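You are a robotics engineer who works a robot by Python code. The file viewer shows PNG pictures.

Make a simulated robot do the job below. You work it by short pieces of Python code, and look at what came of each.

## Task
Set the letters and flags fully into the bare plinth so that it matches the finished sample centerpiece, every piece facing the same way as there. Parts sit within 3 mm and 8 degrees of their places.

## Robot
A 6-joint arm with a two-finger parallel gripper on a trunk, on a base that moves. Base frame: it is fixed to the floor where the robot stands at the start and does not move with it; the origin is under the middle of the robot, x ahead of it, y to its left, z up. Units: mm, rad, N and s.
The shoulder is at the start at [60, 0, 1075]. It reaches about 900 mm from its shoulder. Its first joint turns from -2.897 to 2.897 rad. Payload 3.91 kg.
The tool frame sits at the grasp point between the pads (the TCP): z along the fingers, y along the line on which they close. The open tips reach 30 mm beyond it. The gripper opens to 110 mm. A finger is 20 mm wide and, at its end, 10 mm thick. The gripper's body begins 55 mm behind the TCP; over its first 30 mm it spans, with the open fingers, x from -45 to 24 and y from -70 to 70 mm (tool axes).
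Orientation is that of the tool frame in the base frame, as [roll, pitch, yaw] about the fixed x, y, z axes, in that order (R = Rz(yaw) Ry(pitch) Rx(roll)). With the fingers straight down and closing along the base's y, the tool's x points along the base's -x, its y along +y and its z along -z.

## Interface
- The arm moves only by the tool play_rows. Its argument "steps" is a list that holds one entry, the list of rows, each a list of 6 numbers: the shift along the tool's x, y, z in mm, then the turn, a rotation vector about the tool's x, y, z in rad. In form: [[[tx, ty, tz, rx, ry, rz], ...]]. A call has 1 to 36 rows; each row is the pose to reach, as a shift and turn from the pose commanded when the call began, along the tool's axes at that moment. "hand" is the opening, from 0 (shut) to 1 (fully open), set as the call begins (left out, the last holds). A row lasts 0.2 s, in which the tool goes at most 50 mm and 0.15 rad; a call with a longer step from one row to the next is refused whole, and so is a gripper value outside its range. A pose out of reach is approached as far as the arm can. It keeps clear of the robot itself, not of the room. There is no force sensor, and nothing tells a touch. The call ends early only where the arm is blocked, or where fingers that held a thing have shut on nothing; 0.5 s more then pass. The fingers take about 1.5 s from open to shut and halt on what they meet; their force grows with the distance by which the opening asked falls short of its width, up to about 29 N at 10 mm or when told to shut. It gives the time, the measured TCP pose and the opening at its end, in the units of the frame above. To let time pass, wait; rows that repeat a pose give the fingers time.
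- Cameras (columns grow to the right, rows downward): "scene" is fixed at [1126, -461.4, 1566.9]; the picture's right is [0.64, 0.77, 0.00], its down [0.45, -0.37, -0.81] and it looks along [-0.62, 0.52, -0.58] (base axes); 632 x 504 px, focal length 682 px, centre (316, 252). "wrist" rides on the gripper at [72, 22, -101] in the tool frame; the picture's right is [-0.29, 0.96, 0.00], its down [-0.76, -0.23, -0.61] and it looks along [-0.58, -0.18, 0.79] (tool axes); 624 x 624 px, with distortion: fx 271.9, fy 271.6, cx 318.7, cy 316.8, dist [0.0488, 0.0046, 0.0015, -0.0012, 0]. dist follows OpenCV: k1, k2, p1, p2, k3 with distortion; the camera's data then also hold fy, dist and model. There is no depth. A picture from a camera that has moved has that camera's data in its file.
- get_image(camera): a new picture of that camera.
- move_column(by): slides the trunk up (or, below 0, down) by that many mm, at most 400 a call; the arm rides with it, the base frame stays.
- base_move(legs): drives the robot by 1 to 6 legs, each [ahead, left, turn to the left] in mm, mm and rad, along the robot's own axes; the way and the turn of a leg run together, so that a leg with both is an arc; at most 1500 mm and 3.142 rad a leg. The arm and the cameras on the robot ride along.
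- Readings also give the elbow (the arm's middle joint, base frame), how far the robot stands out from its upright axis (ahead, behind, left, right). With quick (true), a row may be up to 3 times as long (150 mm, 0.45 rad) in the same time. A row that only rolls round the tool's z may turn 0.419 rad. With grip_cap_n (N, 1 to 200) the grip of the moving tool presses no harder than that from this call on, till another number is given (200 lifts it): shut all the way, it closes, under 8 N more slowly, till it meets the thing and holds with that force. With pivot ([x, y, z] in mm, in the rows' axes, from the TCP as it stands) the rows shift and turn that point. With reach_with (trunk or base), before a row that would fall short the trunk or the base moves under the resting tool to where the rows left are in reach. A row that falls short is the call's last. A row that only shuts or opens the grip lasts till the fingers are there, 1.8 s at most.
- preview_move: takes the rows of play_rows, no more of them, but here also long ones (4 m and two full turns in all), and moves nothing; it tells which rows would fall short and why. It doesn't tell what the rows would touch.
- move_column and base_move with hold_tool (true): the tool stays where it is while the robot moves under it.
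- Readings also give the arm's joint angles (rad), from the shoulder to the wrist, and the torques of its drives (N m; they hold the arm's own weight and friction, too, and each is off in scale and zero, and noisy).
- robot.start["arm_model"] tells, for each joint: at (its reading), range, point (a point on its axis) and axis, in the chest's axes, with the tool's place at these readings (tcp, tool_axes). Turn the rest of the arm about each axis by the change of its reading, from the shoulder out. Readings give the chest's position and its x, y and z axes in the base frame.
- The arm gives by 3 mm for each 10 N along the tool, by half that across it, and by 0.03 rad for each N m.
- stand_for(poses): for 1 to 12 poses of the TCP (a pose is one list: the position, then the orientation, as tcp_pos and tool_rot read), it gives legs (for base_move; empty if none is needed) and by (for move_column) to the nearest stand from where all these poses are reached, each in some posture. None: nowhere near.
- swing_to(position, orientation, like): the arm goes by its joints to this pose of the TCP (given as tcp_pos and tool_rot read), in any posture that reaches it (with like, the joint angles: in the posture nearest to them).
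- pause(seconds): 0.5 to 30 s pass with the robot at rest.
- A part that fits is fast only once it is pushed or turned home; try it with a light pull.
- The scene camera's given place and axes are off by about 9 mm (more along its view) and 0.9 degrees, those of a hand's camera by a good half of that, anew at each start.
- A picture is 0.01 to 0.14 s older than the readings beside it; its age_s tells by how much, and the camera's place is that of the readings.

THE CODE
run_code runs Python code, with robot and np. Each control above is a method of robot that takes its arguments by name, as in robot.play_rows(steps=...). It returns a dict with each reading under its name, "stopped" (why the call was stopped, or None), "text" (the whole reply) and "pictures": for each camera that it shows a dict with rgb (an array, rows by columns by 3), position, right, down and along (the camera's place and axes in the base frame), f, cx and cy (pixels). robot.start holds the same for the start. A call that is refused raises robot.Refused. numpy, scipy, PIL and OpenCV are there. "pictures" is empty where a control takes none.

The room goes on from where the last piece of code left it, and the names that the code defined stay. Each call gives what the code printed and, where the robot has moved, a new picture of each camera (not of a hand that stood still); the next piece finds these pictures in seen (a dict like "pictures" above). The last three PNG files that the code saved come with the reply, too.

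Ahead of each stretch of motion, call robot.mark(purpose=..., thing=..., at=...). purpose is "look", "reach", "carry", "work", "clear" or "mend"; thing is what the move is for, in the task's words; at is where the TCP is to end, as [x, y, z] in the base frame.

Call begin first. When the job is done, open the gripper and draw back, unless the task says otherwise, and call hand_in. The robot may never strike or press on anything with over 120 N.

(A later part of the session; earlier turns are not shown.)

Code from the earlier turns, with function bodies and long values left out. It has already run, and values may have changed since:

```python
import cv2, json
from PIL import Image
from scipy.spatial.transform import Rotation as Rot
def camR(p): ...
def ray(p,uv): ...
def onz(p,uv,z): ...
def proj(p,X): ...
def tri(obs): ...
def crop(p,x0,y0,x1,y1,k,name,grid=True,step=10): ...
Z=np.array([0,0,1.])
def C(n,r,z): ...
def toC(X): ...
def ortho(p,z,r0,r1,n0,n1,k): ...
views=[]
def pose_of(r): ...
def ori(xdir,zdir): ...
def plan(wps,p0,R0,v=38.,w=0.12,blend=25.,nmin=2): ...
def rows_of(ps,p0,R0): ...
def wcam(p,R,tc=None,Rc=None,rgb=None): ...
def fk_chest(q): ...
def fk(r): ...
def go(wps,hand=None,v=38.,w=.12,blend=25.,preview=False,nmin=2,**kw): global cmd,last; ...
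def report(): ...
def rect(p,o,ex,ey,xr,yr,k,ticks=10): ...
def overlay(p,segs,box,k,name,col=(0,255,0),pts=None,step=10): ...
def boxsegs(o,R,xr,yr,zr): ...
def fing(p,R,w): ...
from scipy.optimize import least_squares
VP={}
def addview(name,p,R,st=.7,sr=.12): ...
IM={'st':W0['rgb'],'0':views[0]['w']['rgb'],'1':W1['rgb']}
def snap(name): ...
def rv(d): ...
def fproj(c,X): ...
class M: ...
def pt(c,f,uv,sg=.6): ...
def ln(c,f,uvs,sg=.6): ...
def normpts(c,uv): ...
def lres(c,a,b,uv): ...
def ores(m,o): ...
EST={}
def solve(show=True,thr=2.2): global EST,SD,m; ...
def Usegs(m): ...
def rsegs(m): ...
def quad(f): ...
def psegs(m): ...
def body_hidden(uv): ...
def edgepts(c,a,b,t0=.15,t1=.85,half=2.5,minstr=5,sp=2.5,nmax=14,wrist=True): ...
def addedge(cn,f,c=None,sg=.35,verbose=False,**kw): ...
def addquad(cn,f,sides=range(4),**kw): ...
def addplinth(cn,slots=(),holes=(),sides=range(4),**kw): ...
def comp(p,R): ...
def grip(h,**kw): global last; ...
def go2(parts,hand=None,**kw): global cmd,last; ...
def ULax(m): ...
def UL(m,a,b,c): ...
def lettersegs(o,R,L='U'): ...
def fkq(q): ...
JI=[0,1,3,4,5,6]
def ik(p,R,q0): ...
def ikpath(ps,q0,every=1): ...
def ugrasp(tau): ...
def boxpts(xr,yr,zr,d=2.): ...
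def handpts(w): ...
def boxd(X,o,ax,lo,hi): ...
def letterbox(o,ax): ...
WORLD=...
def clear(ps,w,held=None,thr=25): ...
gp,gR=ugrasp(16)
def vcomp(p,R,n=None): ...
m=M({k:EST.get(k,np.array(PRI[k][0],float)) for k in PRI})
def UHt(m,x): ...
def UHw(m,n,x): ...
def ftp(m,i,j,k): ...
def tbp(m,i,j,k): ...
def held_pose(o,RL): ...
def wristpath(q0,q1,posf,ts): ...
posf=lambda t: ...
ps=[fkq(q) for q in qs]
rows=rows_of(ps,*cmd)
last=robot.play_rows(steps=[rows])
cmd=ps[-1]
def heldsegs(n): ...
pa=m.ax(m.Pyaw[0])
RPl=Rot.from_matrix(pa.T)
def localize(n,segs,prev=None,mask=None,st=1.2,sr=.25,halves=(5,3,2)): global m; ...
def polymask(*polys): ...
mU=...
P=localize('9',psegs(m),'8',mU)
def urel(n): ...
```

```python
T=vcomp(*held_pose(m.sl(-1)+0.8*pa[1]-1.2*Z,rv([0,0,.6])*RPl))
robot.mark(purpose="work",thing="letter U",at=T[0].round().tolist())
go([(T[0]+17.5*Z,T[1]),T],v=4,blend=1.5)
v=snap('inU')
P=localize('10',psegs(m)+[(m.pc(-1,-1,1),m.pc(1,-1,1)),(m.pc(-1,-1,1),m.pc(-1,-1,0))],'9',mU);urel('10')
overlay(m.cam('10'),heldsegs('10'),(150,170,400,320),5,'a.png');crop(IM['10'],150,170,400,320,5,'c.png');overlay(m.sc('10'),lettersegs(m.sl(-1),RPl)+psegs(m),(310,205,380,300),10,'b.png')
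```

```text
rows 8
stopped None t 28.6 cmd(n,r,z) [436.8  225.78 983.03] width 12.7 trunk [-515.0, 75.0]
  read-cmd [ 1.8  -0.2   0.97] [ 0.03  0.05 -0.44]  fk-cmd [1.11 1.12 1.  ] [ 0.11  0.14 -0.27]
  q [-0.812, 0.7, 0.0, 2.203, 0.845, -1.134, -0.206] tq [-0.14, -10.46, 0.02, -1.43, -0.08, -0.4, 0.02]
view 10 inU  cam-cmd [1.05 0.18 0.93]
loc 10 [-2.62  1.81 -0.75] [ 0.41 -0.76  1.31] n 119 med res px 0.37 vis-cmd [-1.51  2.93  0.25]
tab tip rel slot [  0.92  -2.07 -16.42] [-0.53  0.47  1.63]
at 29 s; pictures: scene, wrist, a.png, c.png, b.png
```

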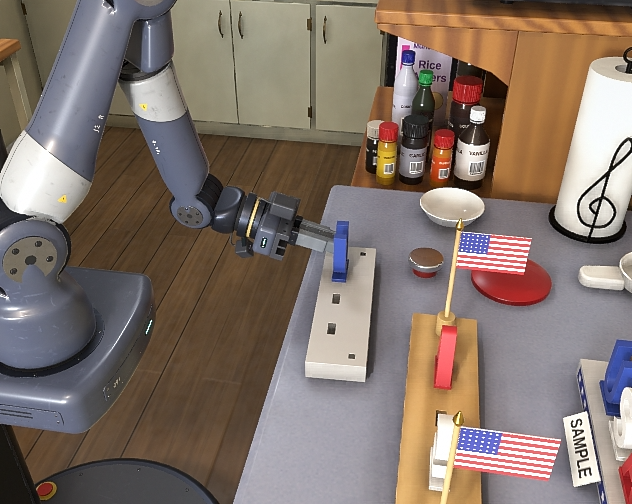

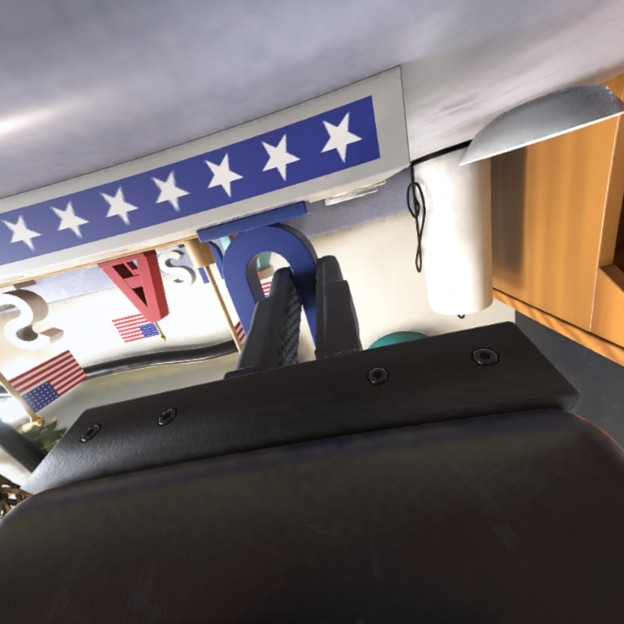

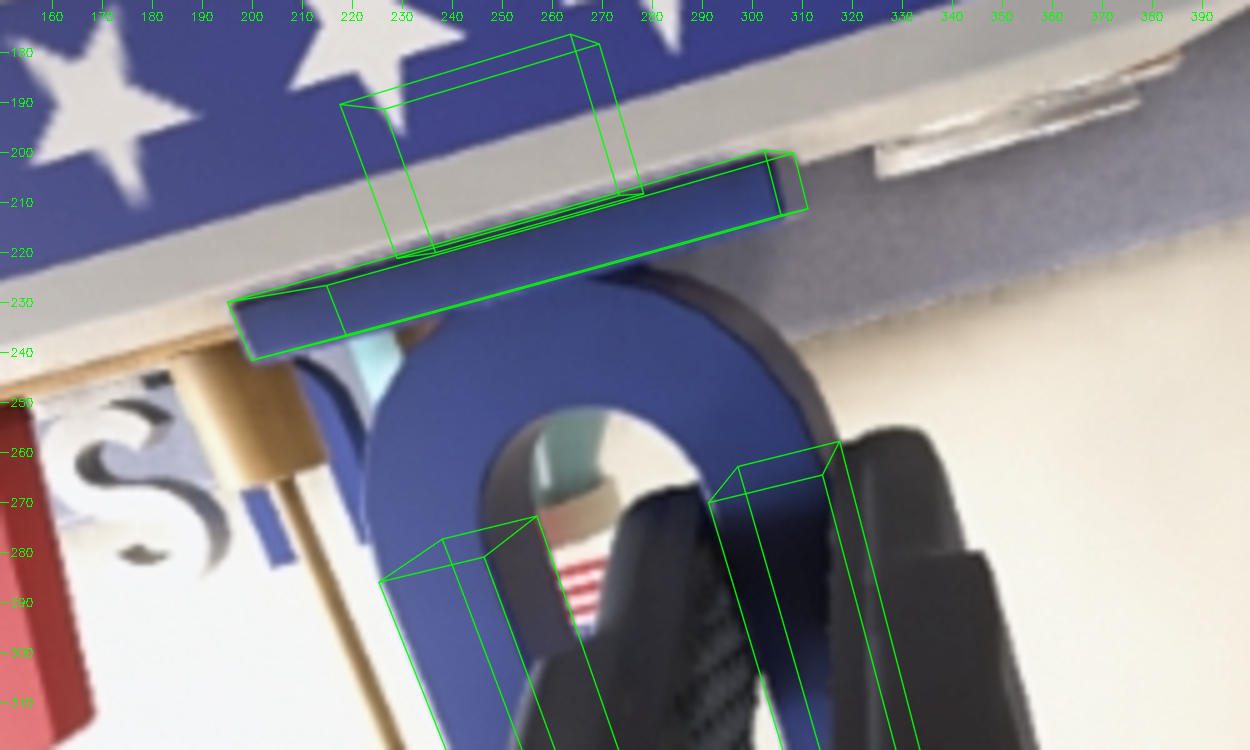

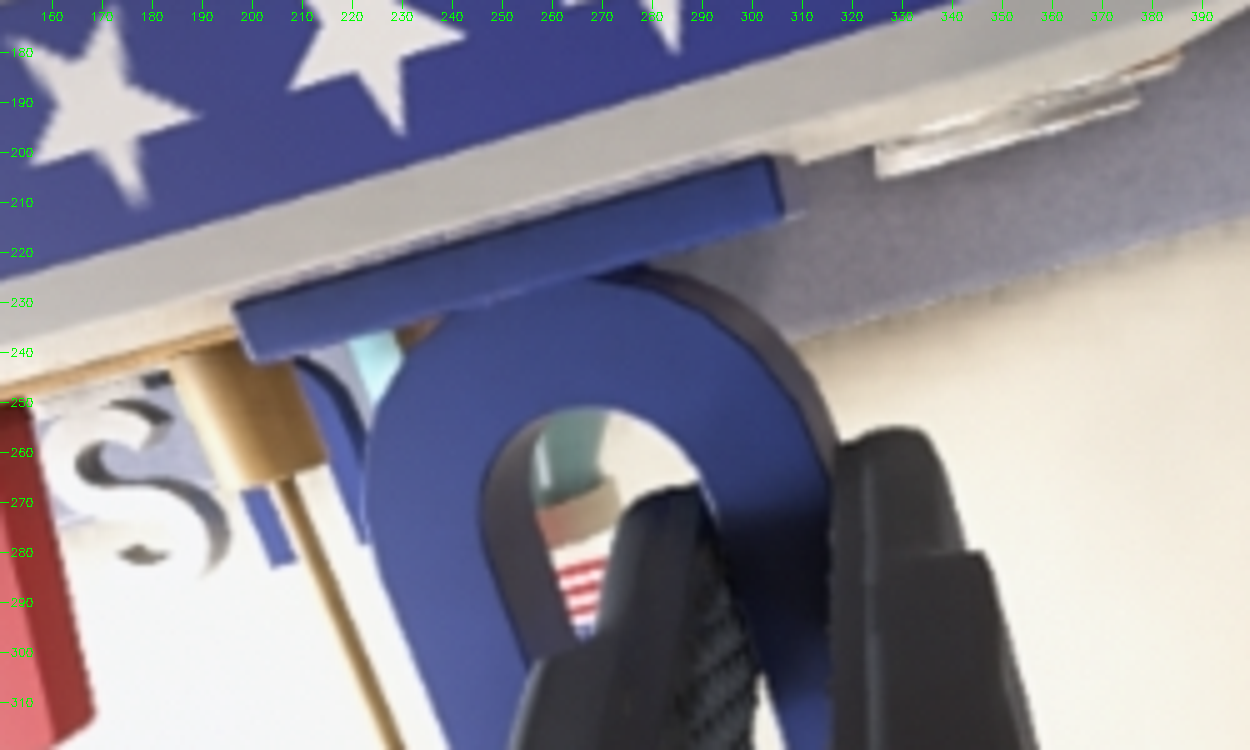

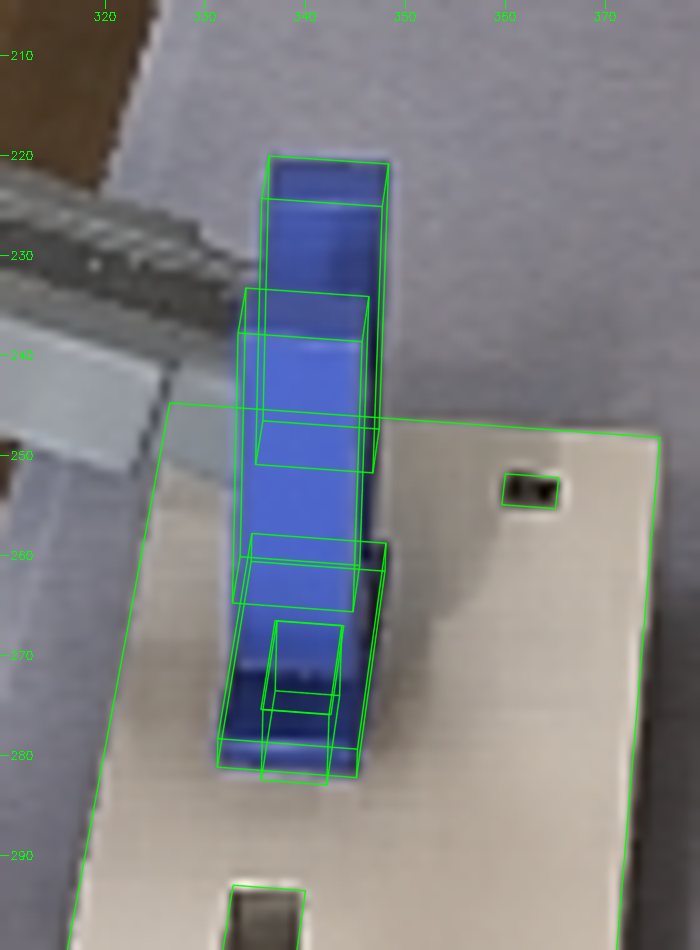

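```python
def jac(q):
    q=np.array(q,float);p,R=fkq(q);J=[]
    for i in JI:
        d=q.copy();d[i]+=1e-4;a,b=fkq(d);J.append(np.r_[toC(a-p)/1e-4/1000,toC((b*R.inv()).as_rotvec())/1e-4])
    return np.array(J)
def force(r,ref):
    dt=(np.array(r['joint torques'])-ref['joint torques'])[JI];wt=1/np.array([.5,.7,.5,.2,.15,.1])
    return -np.linalg.lstsq(jac(r['joint angles'])[:,:3]*wt[:,None],dt*wt,rcond=None)[0]
print('force on hand',force(last,views[9]['r']))
seatU=cmd
robot.mark(purpose="work",thing="letter U",at=(cmd[0]).round().tolist())
go([(cmd[0]-3.5*Z,cmd[1])],v=3)
v=snap('pressU');print('force on hand',force(last,views[9]['r']))
def stack(ns,box,k,name,src=None):
    src=src or IM;x0,y0,x1,y1=box
    Image.fromarray(np.concatenate([np.array(Image.fromarray(src[n][y0:y1,x0:x1]).resize(((x1-x0)*k,(y1-y0)*k),Image.BICUBIC)) for n in ns],0 if x1-x0>y1-y0 else 1)).save(name)
stack(['10','11'],(180,185,330,255),8,'a.png')
```

```text
force on hand [ 3.39 -0.54  2.39]
rows 2
stopped None t 29.2 cmd(n,r,z) [436.8  225.78 979.53] width 12.7 trunk [-515.0, 75.0]
  read-cmd [ 1.65 -0.33  4.27] [ 0.03  0.45 -0.37]  fk-cmd [1.49 0.8  3.46] [ 0.07  0.5  -0.29]
  q [-0.813, 0.709, 0.0, 2.201, 0.843, -1.145, -0.201] tq [-0.38, -6.85, -0.23, -0.49, 0.08, 1.44, 0.05]
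view 11 pressU  cam-cmd [0.6  0.71 4.13]
force on hand [ 1.78  0.63 12.03]
at 29 s; pictures: scene, wrist, a.png
```

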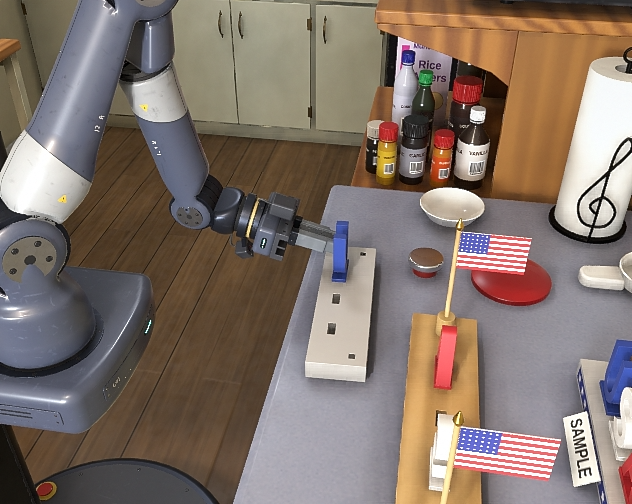

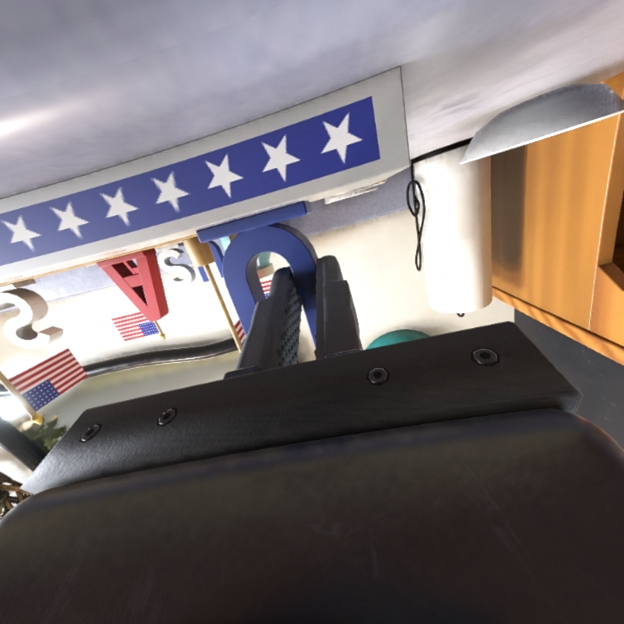

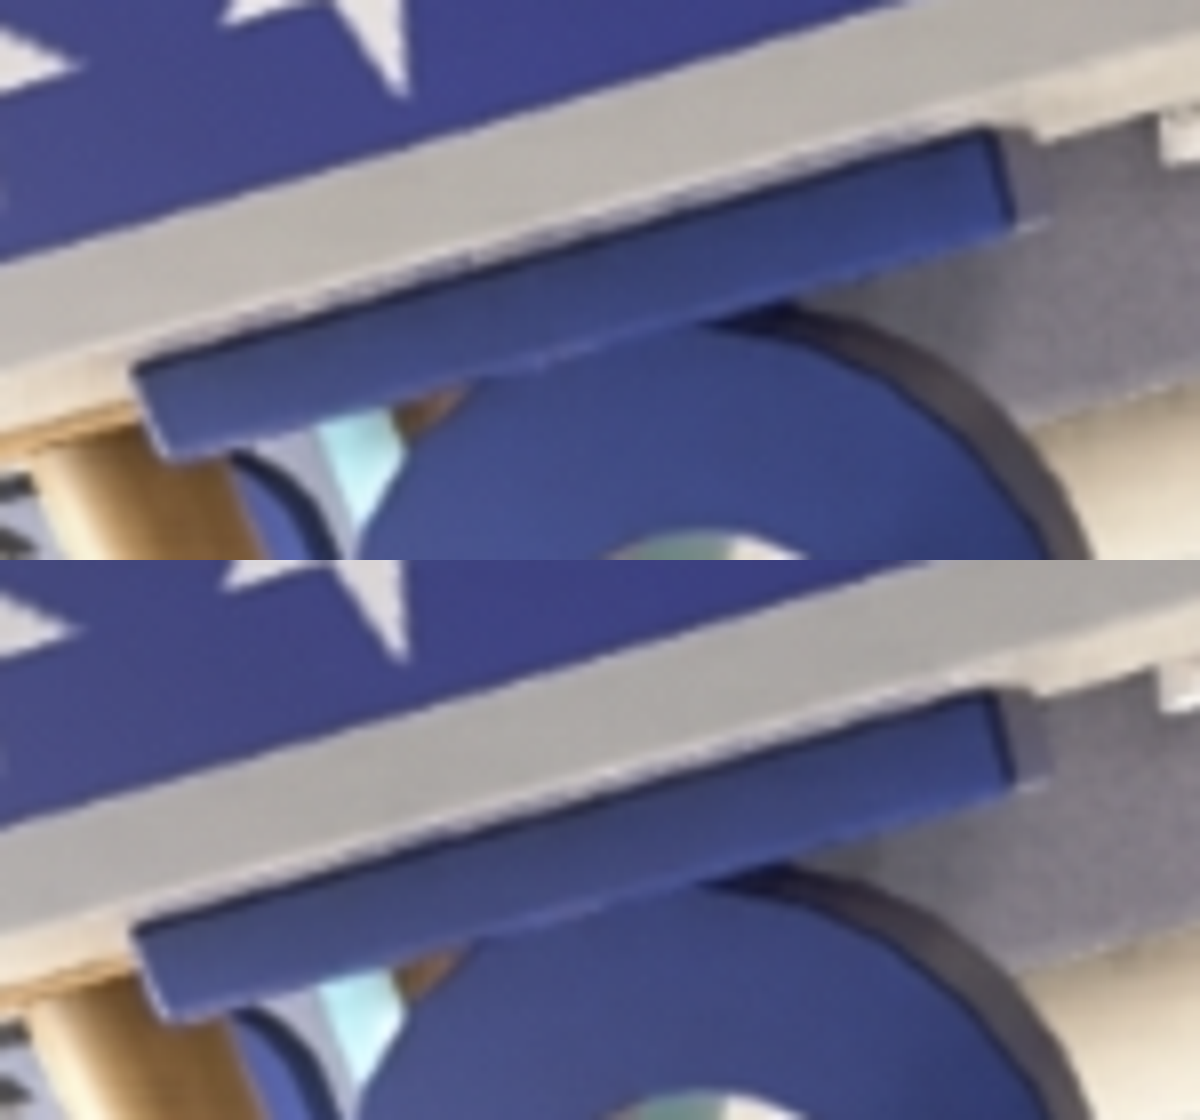

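```python
robot.mark(purpose="work",thing="letter U",at=(seatU[0]+2.5*Z).round().tolist())
go([(seatU[0]+2.7*Z,cmd[1])],v=4)
v=snap('pullU');print('force on hand',force(last,views[9]['r']))
stack(['11','12'],(180,185,330,255),8,'a.png')
```

```text
rows 2
stopped None t 29.9 cmd(n,r,z) [436.8  225.78 985.73] width 12.7 trunk [-515.0, 75.0]
  read-cmd [ 0.13 -0.7   0.07] [ 0.1  -0.02 -0.16]  fk-cmd [0.95 0.71 0.14] [ 0.18  0.01 -0.17]
  q [-0.812, 0.691, 0.0, 2.204, 0.846, -1.126, -0.211] tq [0.28, -11.83, -0.18, -2.04, -0.21, -1.1, -0.04]
view 12 pullU  cam-cmd [-0.09 -0.65 -0.67]
force on hand [ 2.66 -0.88 -0.94]
at 30 s; pictures: scene, wrist, a.png
```

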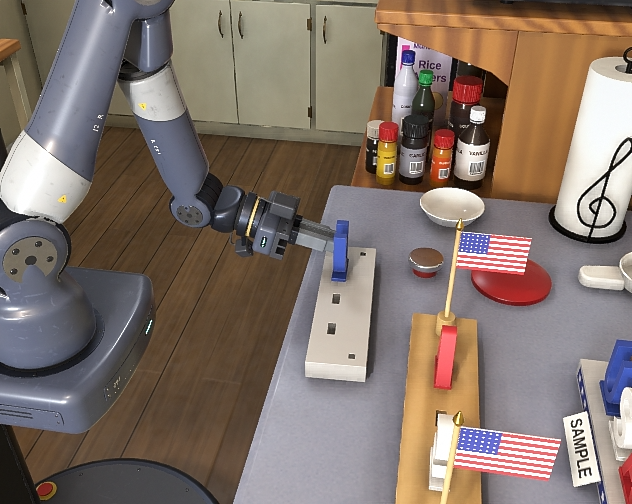

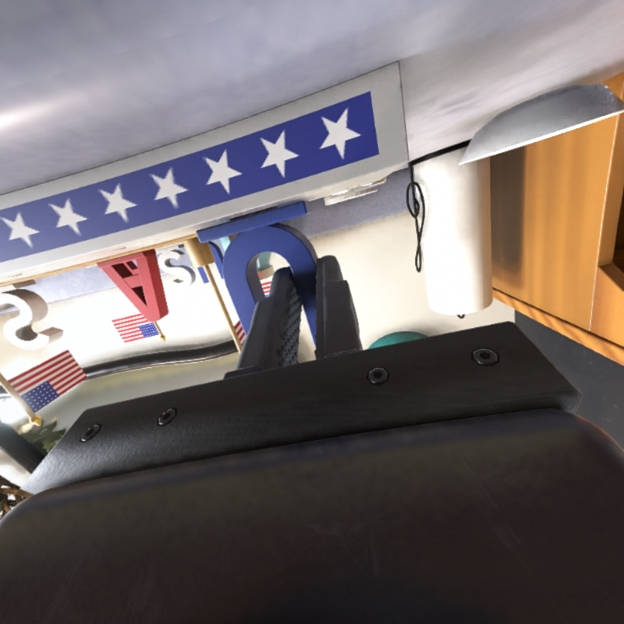

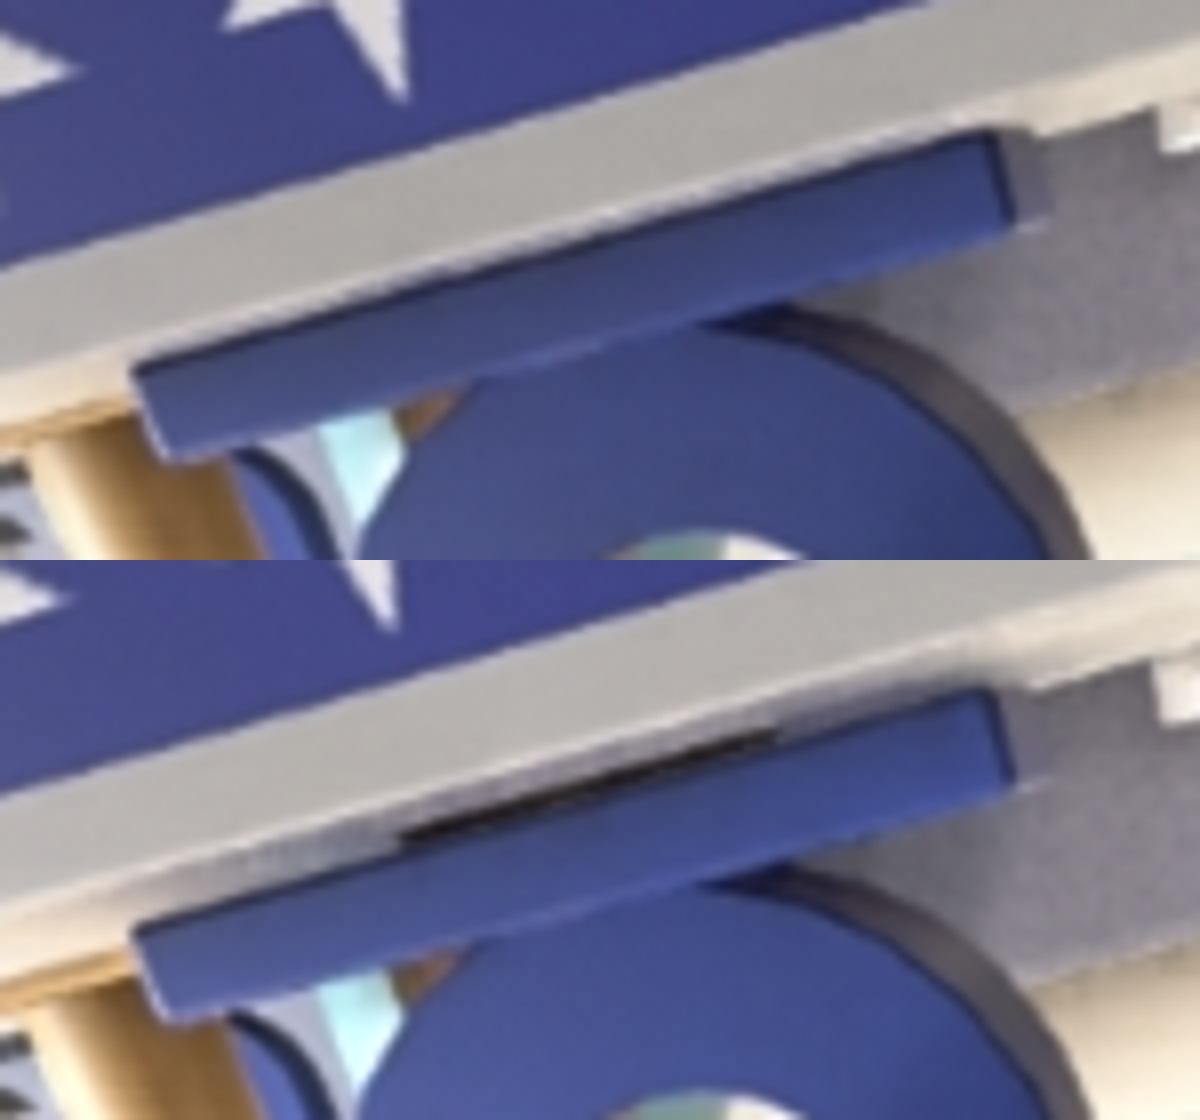

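```python
robot.mark(purpose="work",thing="letter U",at=seatU[0].round().tolist())
b0=seatU[0]+0.3*pa[1]
go2([([(b0+18*Z,cmd[1])],dict(v=8)),([(b0-8*Z,cmd[1])],dict(v=5))])
v=snap('pressU2');print('force on hand',force(last,views[9]['r']))
stack(['11','13'],(180,185,330,275),7,'a.png')
```

```text
rows 10
stopped None t 32.0 cmd(n,r,z) [437.1  225.76 975.03] width 12.9 trunk [-515.0, 75.0]
  read-cmd [-0.71 -0.35  7.27] [ 0.25  1.41 -0.21]  fk-cmd [1.66 0.28 7.34] [ 0.28  1.35 -0.32]
  q [-0.815, 0.723, 0.0, 2.199, 0.838, -1.168, -0.187] tq [-0.6, -2.49, -0.06, 1.63, 0.32, 3.74, 0.07]
view 13 pressU2  cam-cmd [ 2.   -0.98  5.53]
force on hand [ 2.38  1.04 23.41]
at 32 s; pictures: scene, wrist, a.png
```

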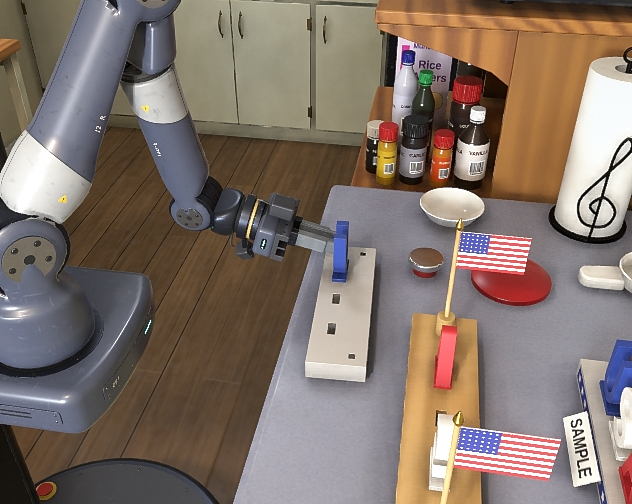

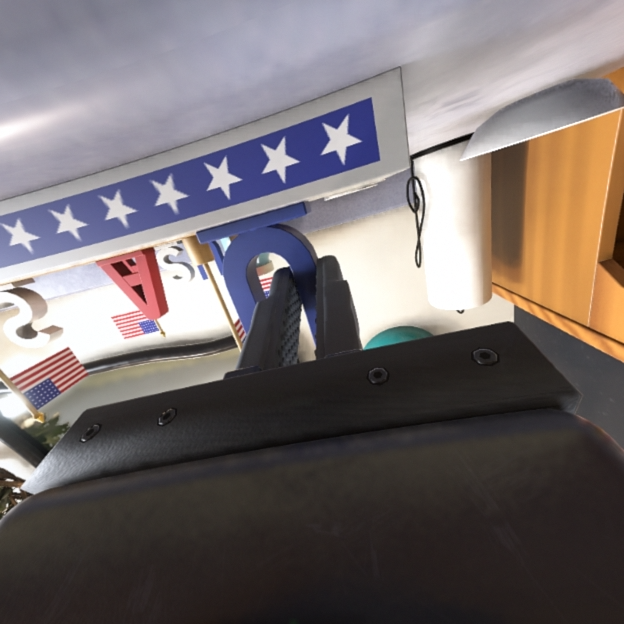

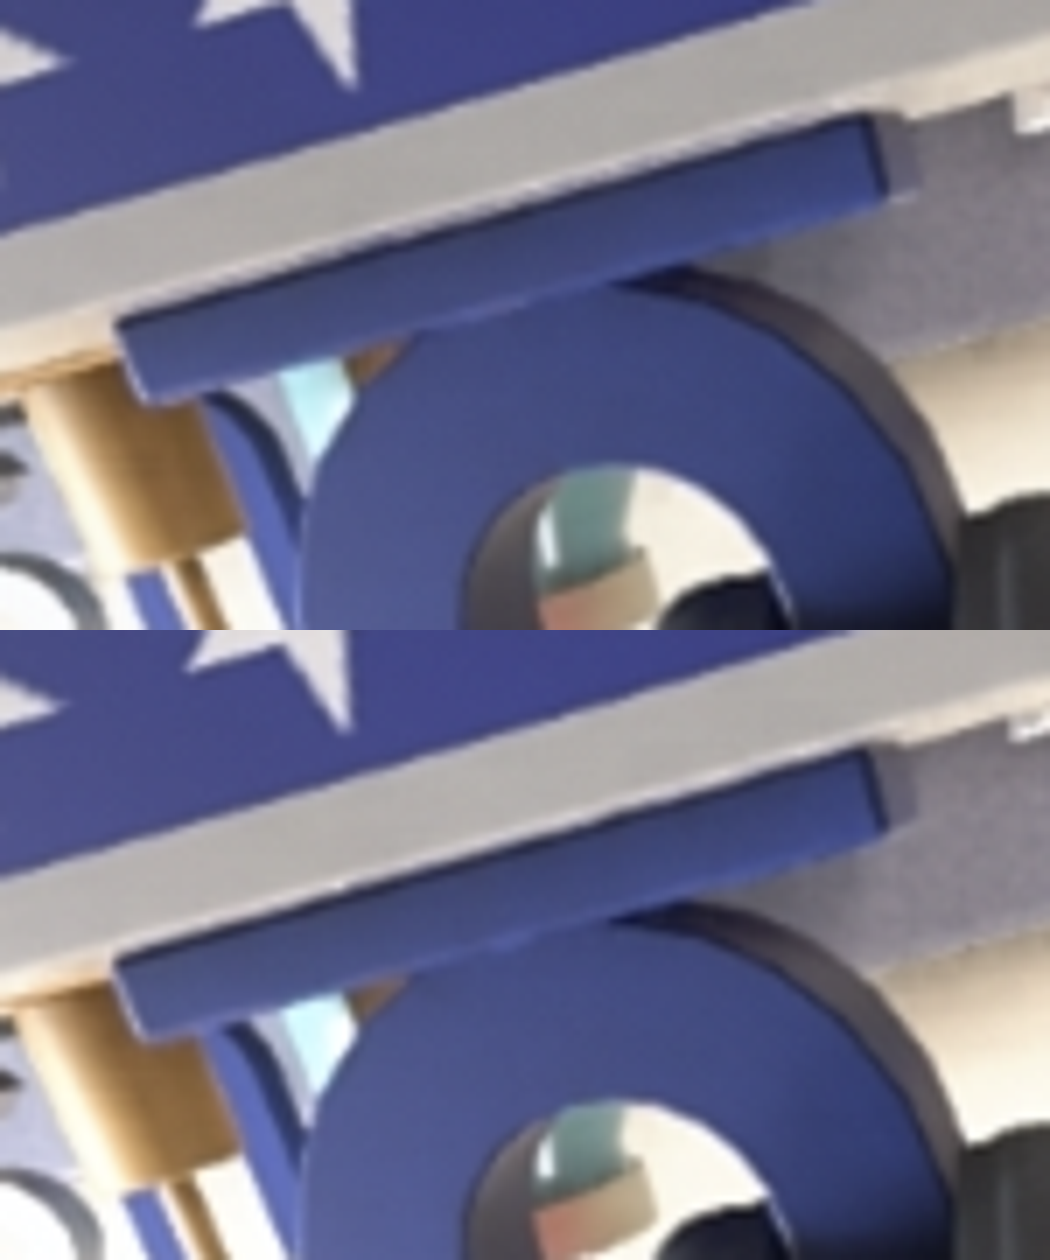

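```python
robot.mark(purpose="work",thing="letter U",at=(b0+1.8*Z).round().tolist())
go([(b0+1.8*Z,cmd[1])],v=5)
v=snap('pullU2');print('force on hand',force(last,views[9]['r']))
stack(['11','12','14'],(180,185,330,250),7,'a.png')
```

```text
rows 2
stopped None t 32.7 cmd(n,r,z) [437.1  225.76 984.83] width 12.9 trunk [-515.0, 75.0]
  read-cmd [ 0.71  0.59 -0.73] [ 0.04 -0.01 -0.32]  fk-cmd [ 1.18  1.45 -0.16] [ 0.12  0.02 -0.29]
  q [-0.81, 0.696, 0.0, 2.203, 0.845, -1.129, -0.209] tq [0.25, -12.43, -0.03, -2.2, -0.19, -0.95, -0.05]
view 14 pullU2  cam-cmd [ 0.16 -0.04 -0.27]
force on hand [ 2.32 -0.58 -0.49]
at 33 s; pictures: scene, wrist, a.png
```

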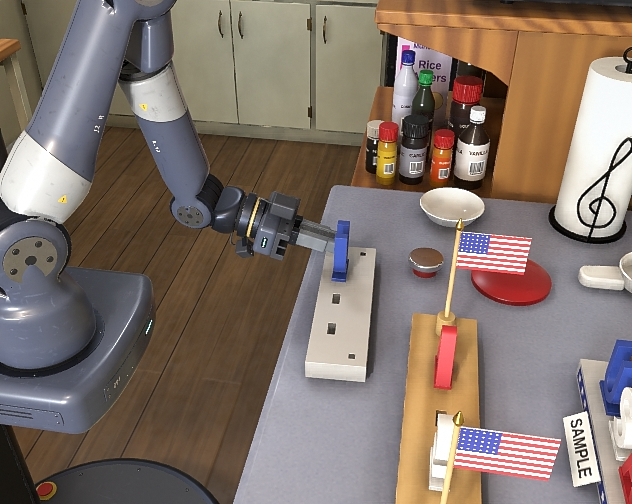

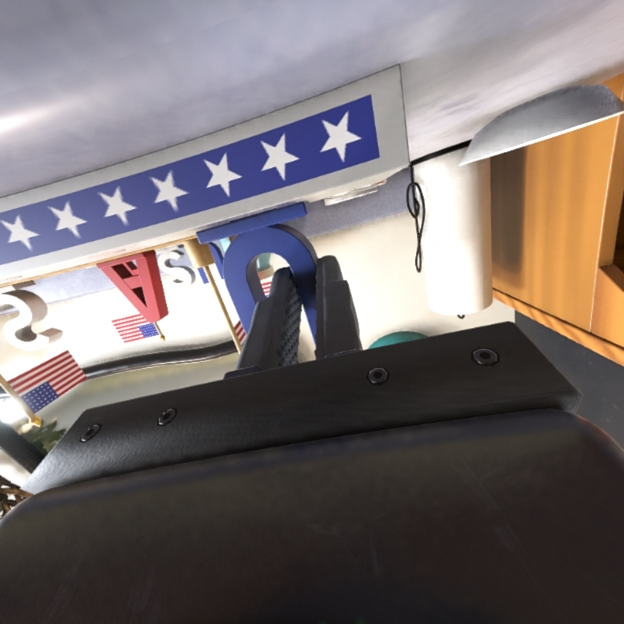

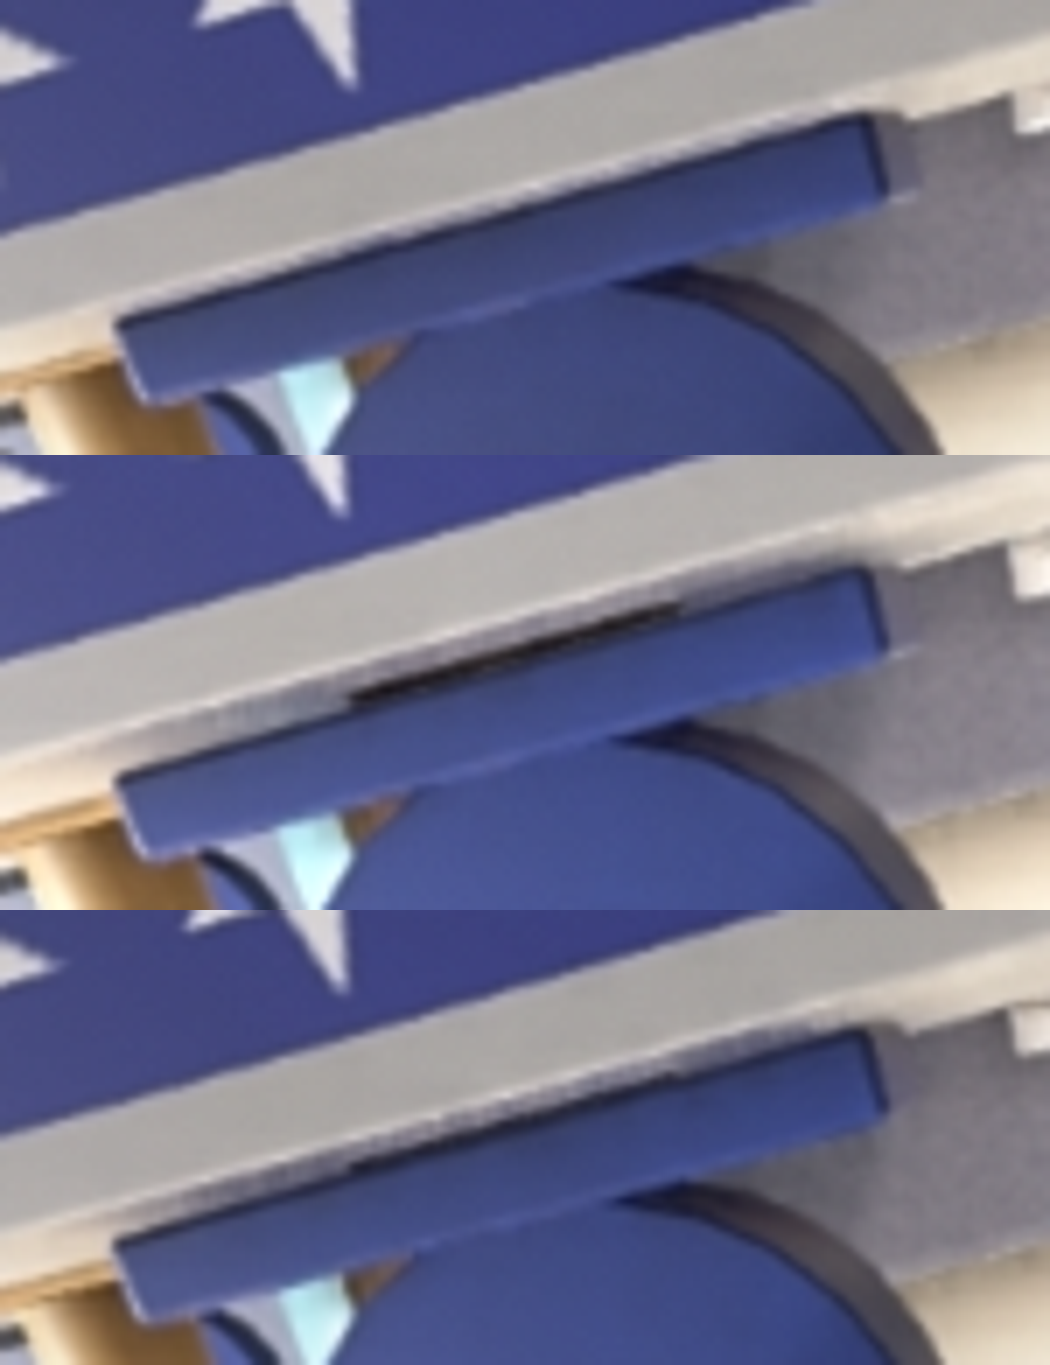

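```python
from scipy.interpolate import CubicSpline,PchipInterpolator
ka=m.ax(m.Kyaw[0]);RK=Rot.from_matrix(ka.T);RB=ori(-ka[0],-Z);RA=ori(ka[0],-Z)
WORLD['U']=letterbox(m.sl(-1),pa)
gS=m.le('S',0,0,55);preS=(gS+66*Z,RB)
rel=(b0-0.3*Z,cmd[1]);back=(rel[0]-30*pa[1]+14*Z,rel[1])
qa,_=ik(*back,last['joint angles']);qb,_=ik(*preS,[.28,.8,0,.9,0,1.4,1.3]);print(qa,qb)
cs=CubicSpline([0,.25,.55,.82,1],[back[0],C(415,290,1062),C(490,435,1098),C(590,560,1090),preS[0]])
n=23;k=np.arange(n)+.5;sp=np.minimum(1,np.minimum(k+1,n-k)/2.5);ts=np.cumsum(sp)/sp.sum()
qs=wristpath(qa,qb,lambda t:cs(t),ts)
ps=[(rel[0]+(back[0]-rel[0])*t,rel[1]) for t in(.15,.55,1)]+[fkq(q) for q in qs];prev=back
for q,(p,R) in zip(qs,ps[3:]):
    print(toC(p).round(),q,round((prev[1].inv()*R).magnitude(),3),round(np.linalg.norm(p-prev[0])));prev=(p,R)
clear(ps[2:],30,None,45)
```

```text
[-0.9   0.63  0.    2.27  0.93 -1.15 -0.22] [ 0.28  0.85  0.    0.85 -0.    1.44  1.3 ]
[ 405.  230. 1006.] [-0.88  0.56  0.    2.29  0.91 -1.08 -0.18] 0.084 10
[ 404.  238. 1020.] [-0.83  0.45  0.    2.32  0.86 -0.95 -0.11] 0.133 16
[ 404.  248. 1033.] [-0.76  0.35  0.    2.34  0.82 -0.83 -0.04] 0.125 17
[ 407.  261. 1044.] [-0.69  0.26  0.    2.35  0.78 -0.71  0.03] 0.118 18
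[ 411.  277. 1055.] [-0.6   0.18  0.    2.35  0.73 -0.59  0.11] 0.111 19
[ 417.  295. 1064.] [-0.5   0.12  0.    2.34  0.69 -0.47  0.18] 0.106 21
[ 424.  314. 1073.] [-0.4   0.07  0.    2.32  0.65 -0.35  0.25] 0.102 23
[ 434.  336. 1080.] [-0.3   0.04  0.    2.28  0.6  -0.23  0.32] 0.101 24
[ 445.  358. 1086.] [-0.2   0.03  0.    2.23  0.56 -0.11  0.39] 0.1 26
[ 457.  382. 1091.] [-0.1   0.04  0.    2.17  0.51  0.01  0.46] 0.1 27
[ 471.  406. 1095.] [-0.01  0.06  0.    2.1   0.47  0.13  0.53] 0.101 28
[ 487.  431. 1098.] [0.07 0.11 0.   2.01 0.43 0.25 0.6 ] 0.101 29
[ 504.  456. 1099.] [0.14 0.16 0.   1.91 0.38 0.38 0.67] 0.1 30
[ 522.  480. 1100.] [0.19 0.23 0.   1.8  0.34 0.5  0.74] 0.098 30
[ 541.  503. 1099.] [0.24 0.3  0.   1.68 0.3  0.62 0.81] 0.096 30
[ 559.  525. 1097.] [0.27 0.39 0.   1.55 0.25 0.74 0.88] 0.095 28
[ 576.  544. 1094.] [0.29 0.47 0.   1.42 0.21 0.86 0.96] 0.094 26
[ 591.  561. 1090.] [0.31 0.55 0.   1.29 0.17 0.98 1.03] 0.095 23
[ 604.  574. 1084.] [0.31 0.64 0.   1.16 0.12 1.1  1.1 ] 0.097 19
[ 613.  582. 1076.] [0.31 0.72 0.   1.04 0.08 1.22 1.17] 0.101 15
[ 620.  586. 1067.] [0.3  0.79 0.   0.93 0.03 1.34 1.24] 0.107 12
[ 621.  585. 1061.] [0.29 0.84 0.   0.87 0.01 1.42 1.28] 0.068 7
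[ 622.  585. 1058.] [ 0.28  0.85  0.    0.85 -0.    1.44  1.3 ] 0.023 2
{('fing', 'plinth'): (40.7, 0), ('fing', 'U'): (12.5, 0), ('fing', 'S'): (13.7, 23), ('body', 'f1'): (25.3, 21)}
at 33 s; pictures: none, as the robot has not moved
```

```python
robot.mark(purpose="work",thing="letter U",at=rel[0].round().tolist())
go([rel],v=4,nmin=1)
robot.mark(purpose="clear",thing="letter U",at=back[0].round().tolist())
grip(0.235)
go([back],v=16)
v=snap('backU')
robot.mark(purpose="reach",thing="letter S",at=gS.round().tolist())
if last['stopped'] is None:
    last=robot.play_rows(steps=[rows_of(ps[3:],*cmd)],hand=0.4);cmd=ps[-1];report()
v=snap('preS')
def rsegs(m,Ls='AS',slots=(0,)):
    f=m.foot;s_=quad(m.kc)
    for L in Ls: s_+=quad(lambda i,j:m.ft(L,i,j,0))
    for n in slots: s_+=quad(lambda i,j:m.rk(n*m.Kp[0]+i*m.kslot[0]/2,j*m.kslot[1]/2))
    return s_
overlay(m.cam('16'),rsegs(m)+psegs(m),(0,0,624,420),2,'a.png',step=20);crop(IM['15'],150,140,400,330,4,'b.png')
```

```text
rows 1
stopped None t 33.1 cmd(n,r,z) [437.1  225.76 982.73] width 12.9 trunk [-515.0, 75.0]
  read-cmd [0.65 0.67 1.17] [ 0.14  0.15 -0.05]  fk-cmd [1.62 1.09 0.94] [ 0.2   0.16 -0.3 ]
  q [-0.81, 0.702, 0.0, 2.201, 0.843, -1.134, -0.204] tq [-0.28, -10.75, 0.0, -1.47, -0.14, -0.39, -0.07]
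stopped None t 33.8 cmd(n,r,z) [437.1  225.76 982.73] width 25.8 trunk [-515.0, 75.0]
  read-cmd [ 0.78 -0.26 -0.43] [-0.01 -0.18 -0.32]  fk-cmd [ 1.22  1.21 -0.48] [ 0.01 -0.25 -0.28]
  q [-0.81, 0.702, 0.0, 2.201, 0.845, -1.127, -0.208] tq [-0.33, -12.61, -0.21, -2.11, -0.17, -1.08, -0.07]
rows 4
stopped None t 35.0 cmd(n,r,z) [407.13 227.22 996.73] width 25.8 trunk [-515.0, 75.0]
  read-cmd [2.73 0.13 0.67] [-0.04 -0.4  -0.15]  fk-cmd [2.1  1.7  0.28] [ 0.01 -0.23 -0.29]
  q [-0.892, 0.63, 0.0, 2.269, 0.932, -1.14, -0.225] tq [0.38, -11.09, -0.31, -1.94, -0.3, -1.0, -0.07]
view 15 backU  cam-cmd [0.97 1.09 1.23]
stopped None t 40.5 cmd(n,r,z) [ 621.56  584.85 1058.48] width 43.7 trunk [-515.0, 75.0]
  read-cmd [-0.6  -0.28 -1.18] [0.17 0.09 0.02]  fk-cmd [0.31 0.9  0.11] [0.17 0.09 0.02]
  q [0.284, 0.853, 0.0, 0.848, 0.003, 1.44, 1.292] tq [-0.28, -20.23, -0.16, -7.22, -0.03, -0.08, -0.03]
view 16 preS  cam-cmd [-0.2   2.04 -0.58]
at 41 s; pictures: scene, wrist, a.png, b.png
```

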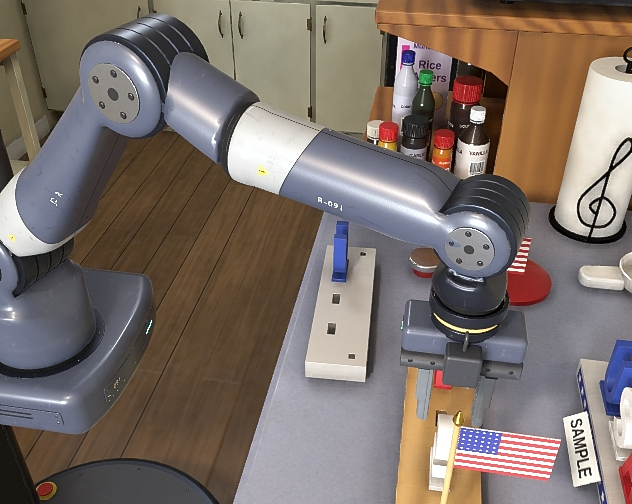

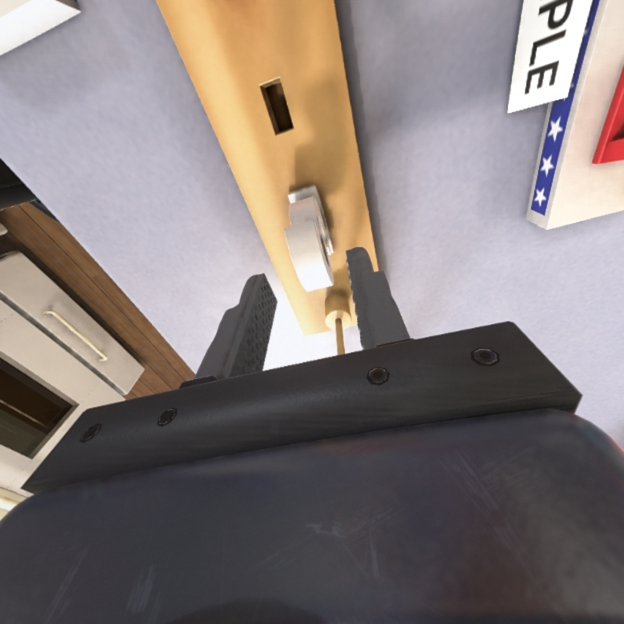

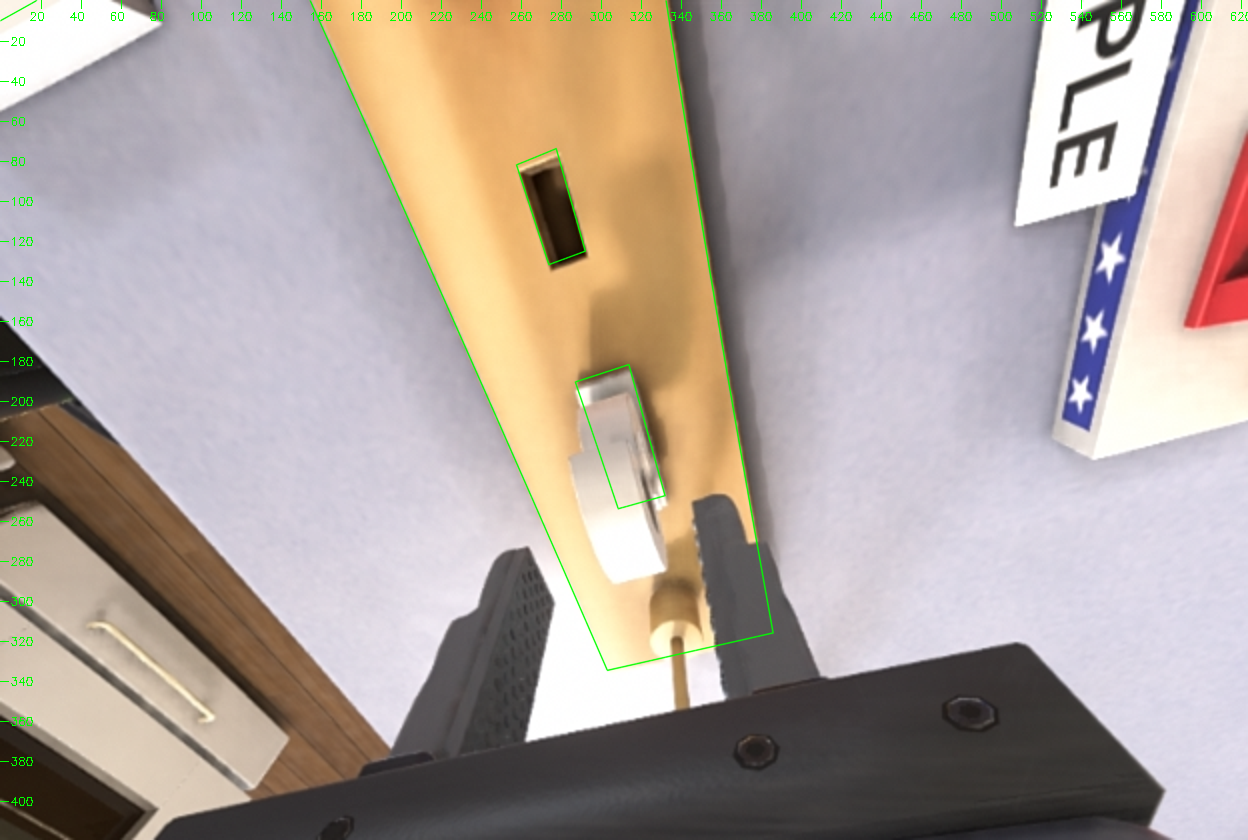

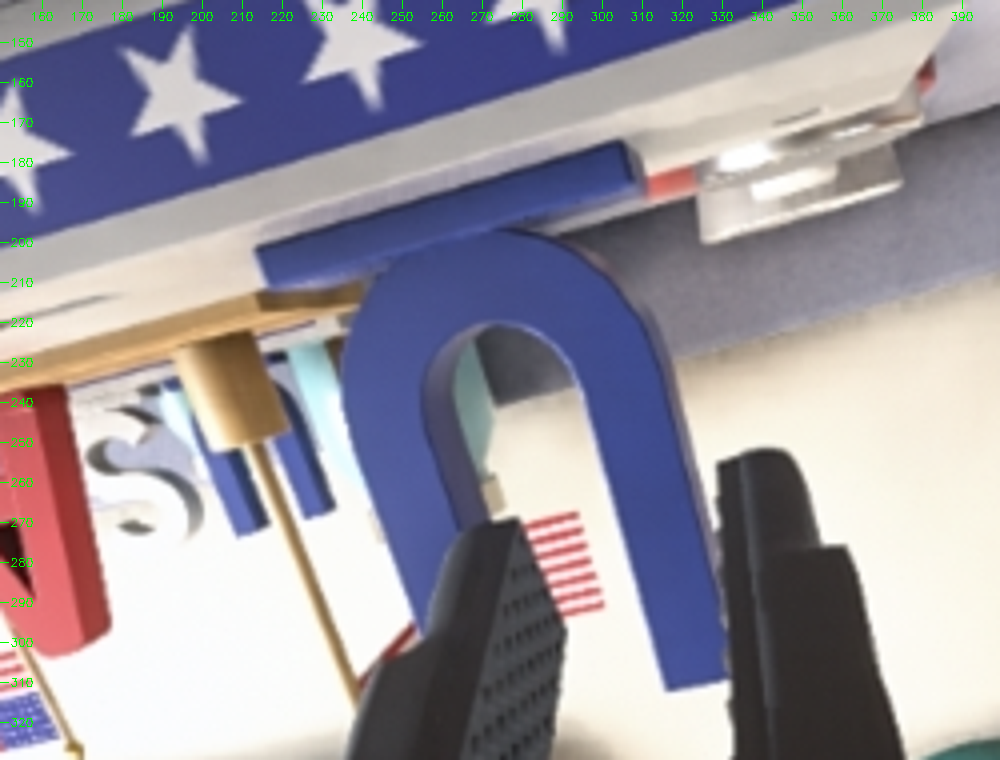

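```python
mF=polymask([(245,270),(268,268),(282,300),(264,375),(180,392)],[(342,245),(372,242),(412,342),(355,355)])
segs=[(m.kc(-1,-1),m.kc(1,-1)),(m.kc(-1,1),m.kc(1,1)),(m.pc(1,-1,1),m.pc(1,1,1)),(m.pc(1,1,0),m.pc(1,1,1))]+quad(lambda i,j:m.rk(i*m.kslot[0]/2,j*m.kslot[1]/2))
P=localize('16',segs,None,mF)
overlay(m.cam('16'),rsegs(m)+lettersegs(m.le('S',0,0,0),RK,'S')[:12],(240,160,400,360),6,'a.png',pts=P)
T=vcomp(gS,RB);print(toC(T[0]-cmd[0]))
if np.linalg.norm((T[0]-cmd[0])[:2])<3:
    robot.mark(purpose="reach",thing="letter S",at=gS.round().tolist())
    go([T],v=25);grip(0)
    v=snap('gripS')
    overlay(m.cam('17'),rsegs(m)+lettersegs(m.le('S',0,0,0),RK,'S')[:12],(200,40,420,390),4,'b.png')
```

```text
loc 16 [ 0.21 -1.35 -0.71] [ 0.17 -0.26 -0.02] n 90 med res px 0.08 vis-cmd [ 0.53 -0.45 -0.6 ]
[ -0.53   0.45 -65.4 ]
rows 4
stopped None t 41.7 cmd(n,r,z) [621.03 585.31 993.08] width 43.7 trunk [-515.0, 75.0]
  read-cmd [-0.21  0.2  -1.68] [ 0.11 -0.21 -0.04]  fk-cmd [ 0.1   0.85 -0.88] [ 0.16 -0.07 -0.03]
  q [0.283, 0.911, 0.0, 0.949, -0.003, 1.279, 1.295] tq [0.4, -20.86, 0.13, -7.05, -0.01, -0.08, -0.05]
stopped None t 42.5 cmd(n,r,z) [621.03 585.31 993.08] width 17.6 trunk [-515.0, 75.0]
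  read-cmd [-0.65  0.1  -1.38] [0.23 0.2  0.02]  fk-cmd [-0.62  0.03 -0.79] [0.25 0.19 0.03]
  q [0.283, 0.906, 0.0, 0.958, 0.0, 1.271, 1.293] tq [0.07, -20.57, -0.03, -7.57, -0.02, -0.02, -0.04]
view 17 gripS  cam-cmd [-0.75  1.67 -2.41]
at 43 s; pictures: scene, wrist, a.png, b.png
```

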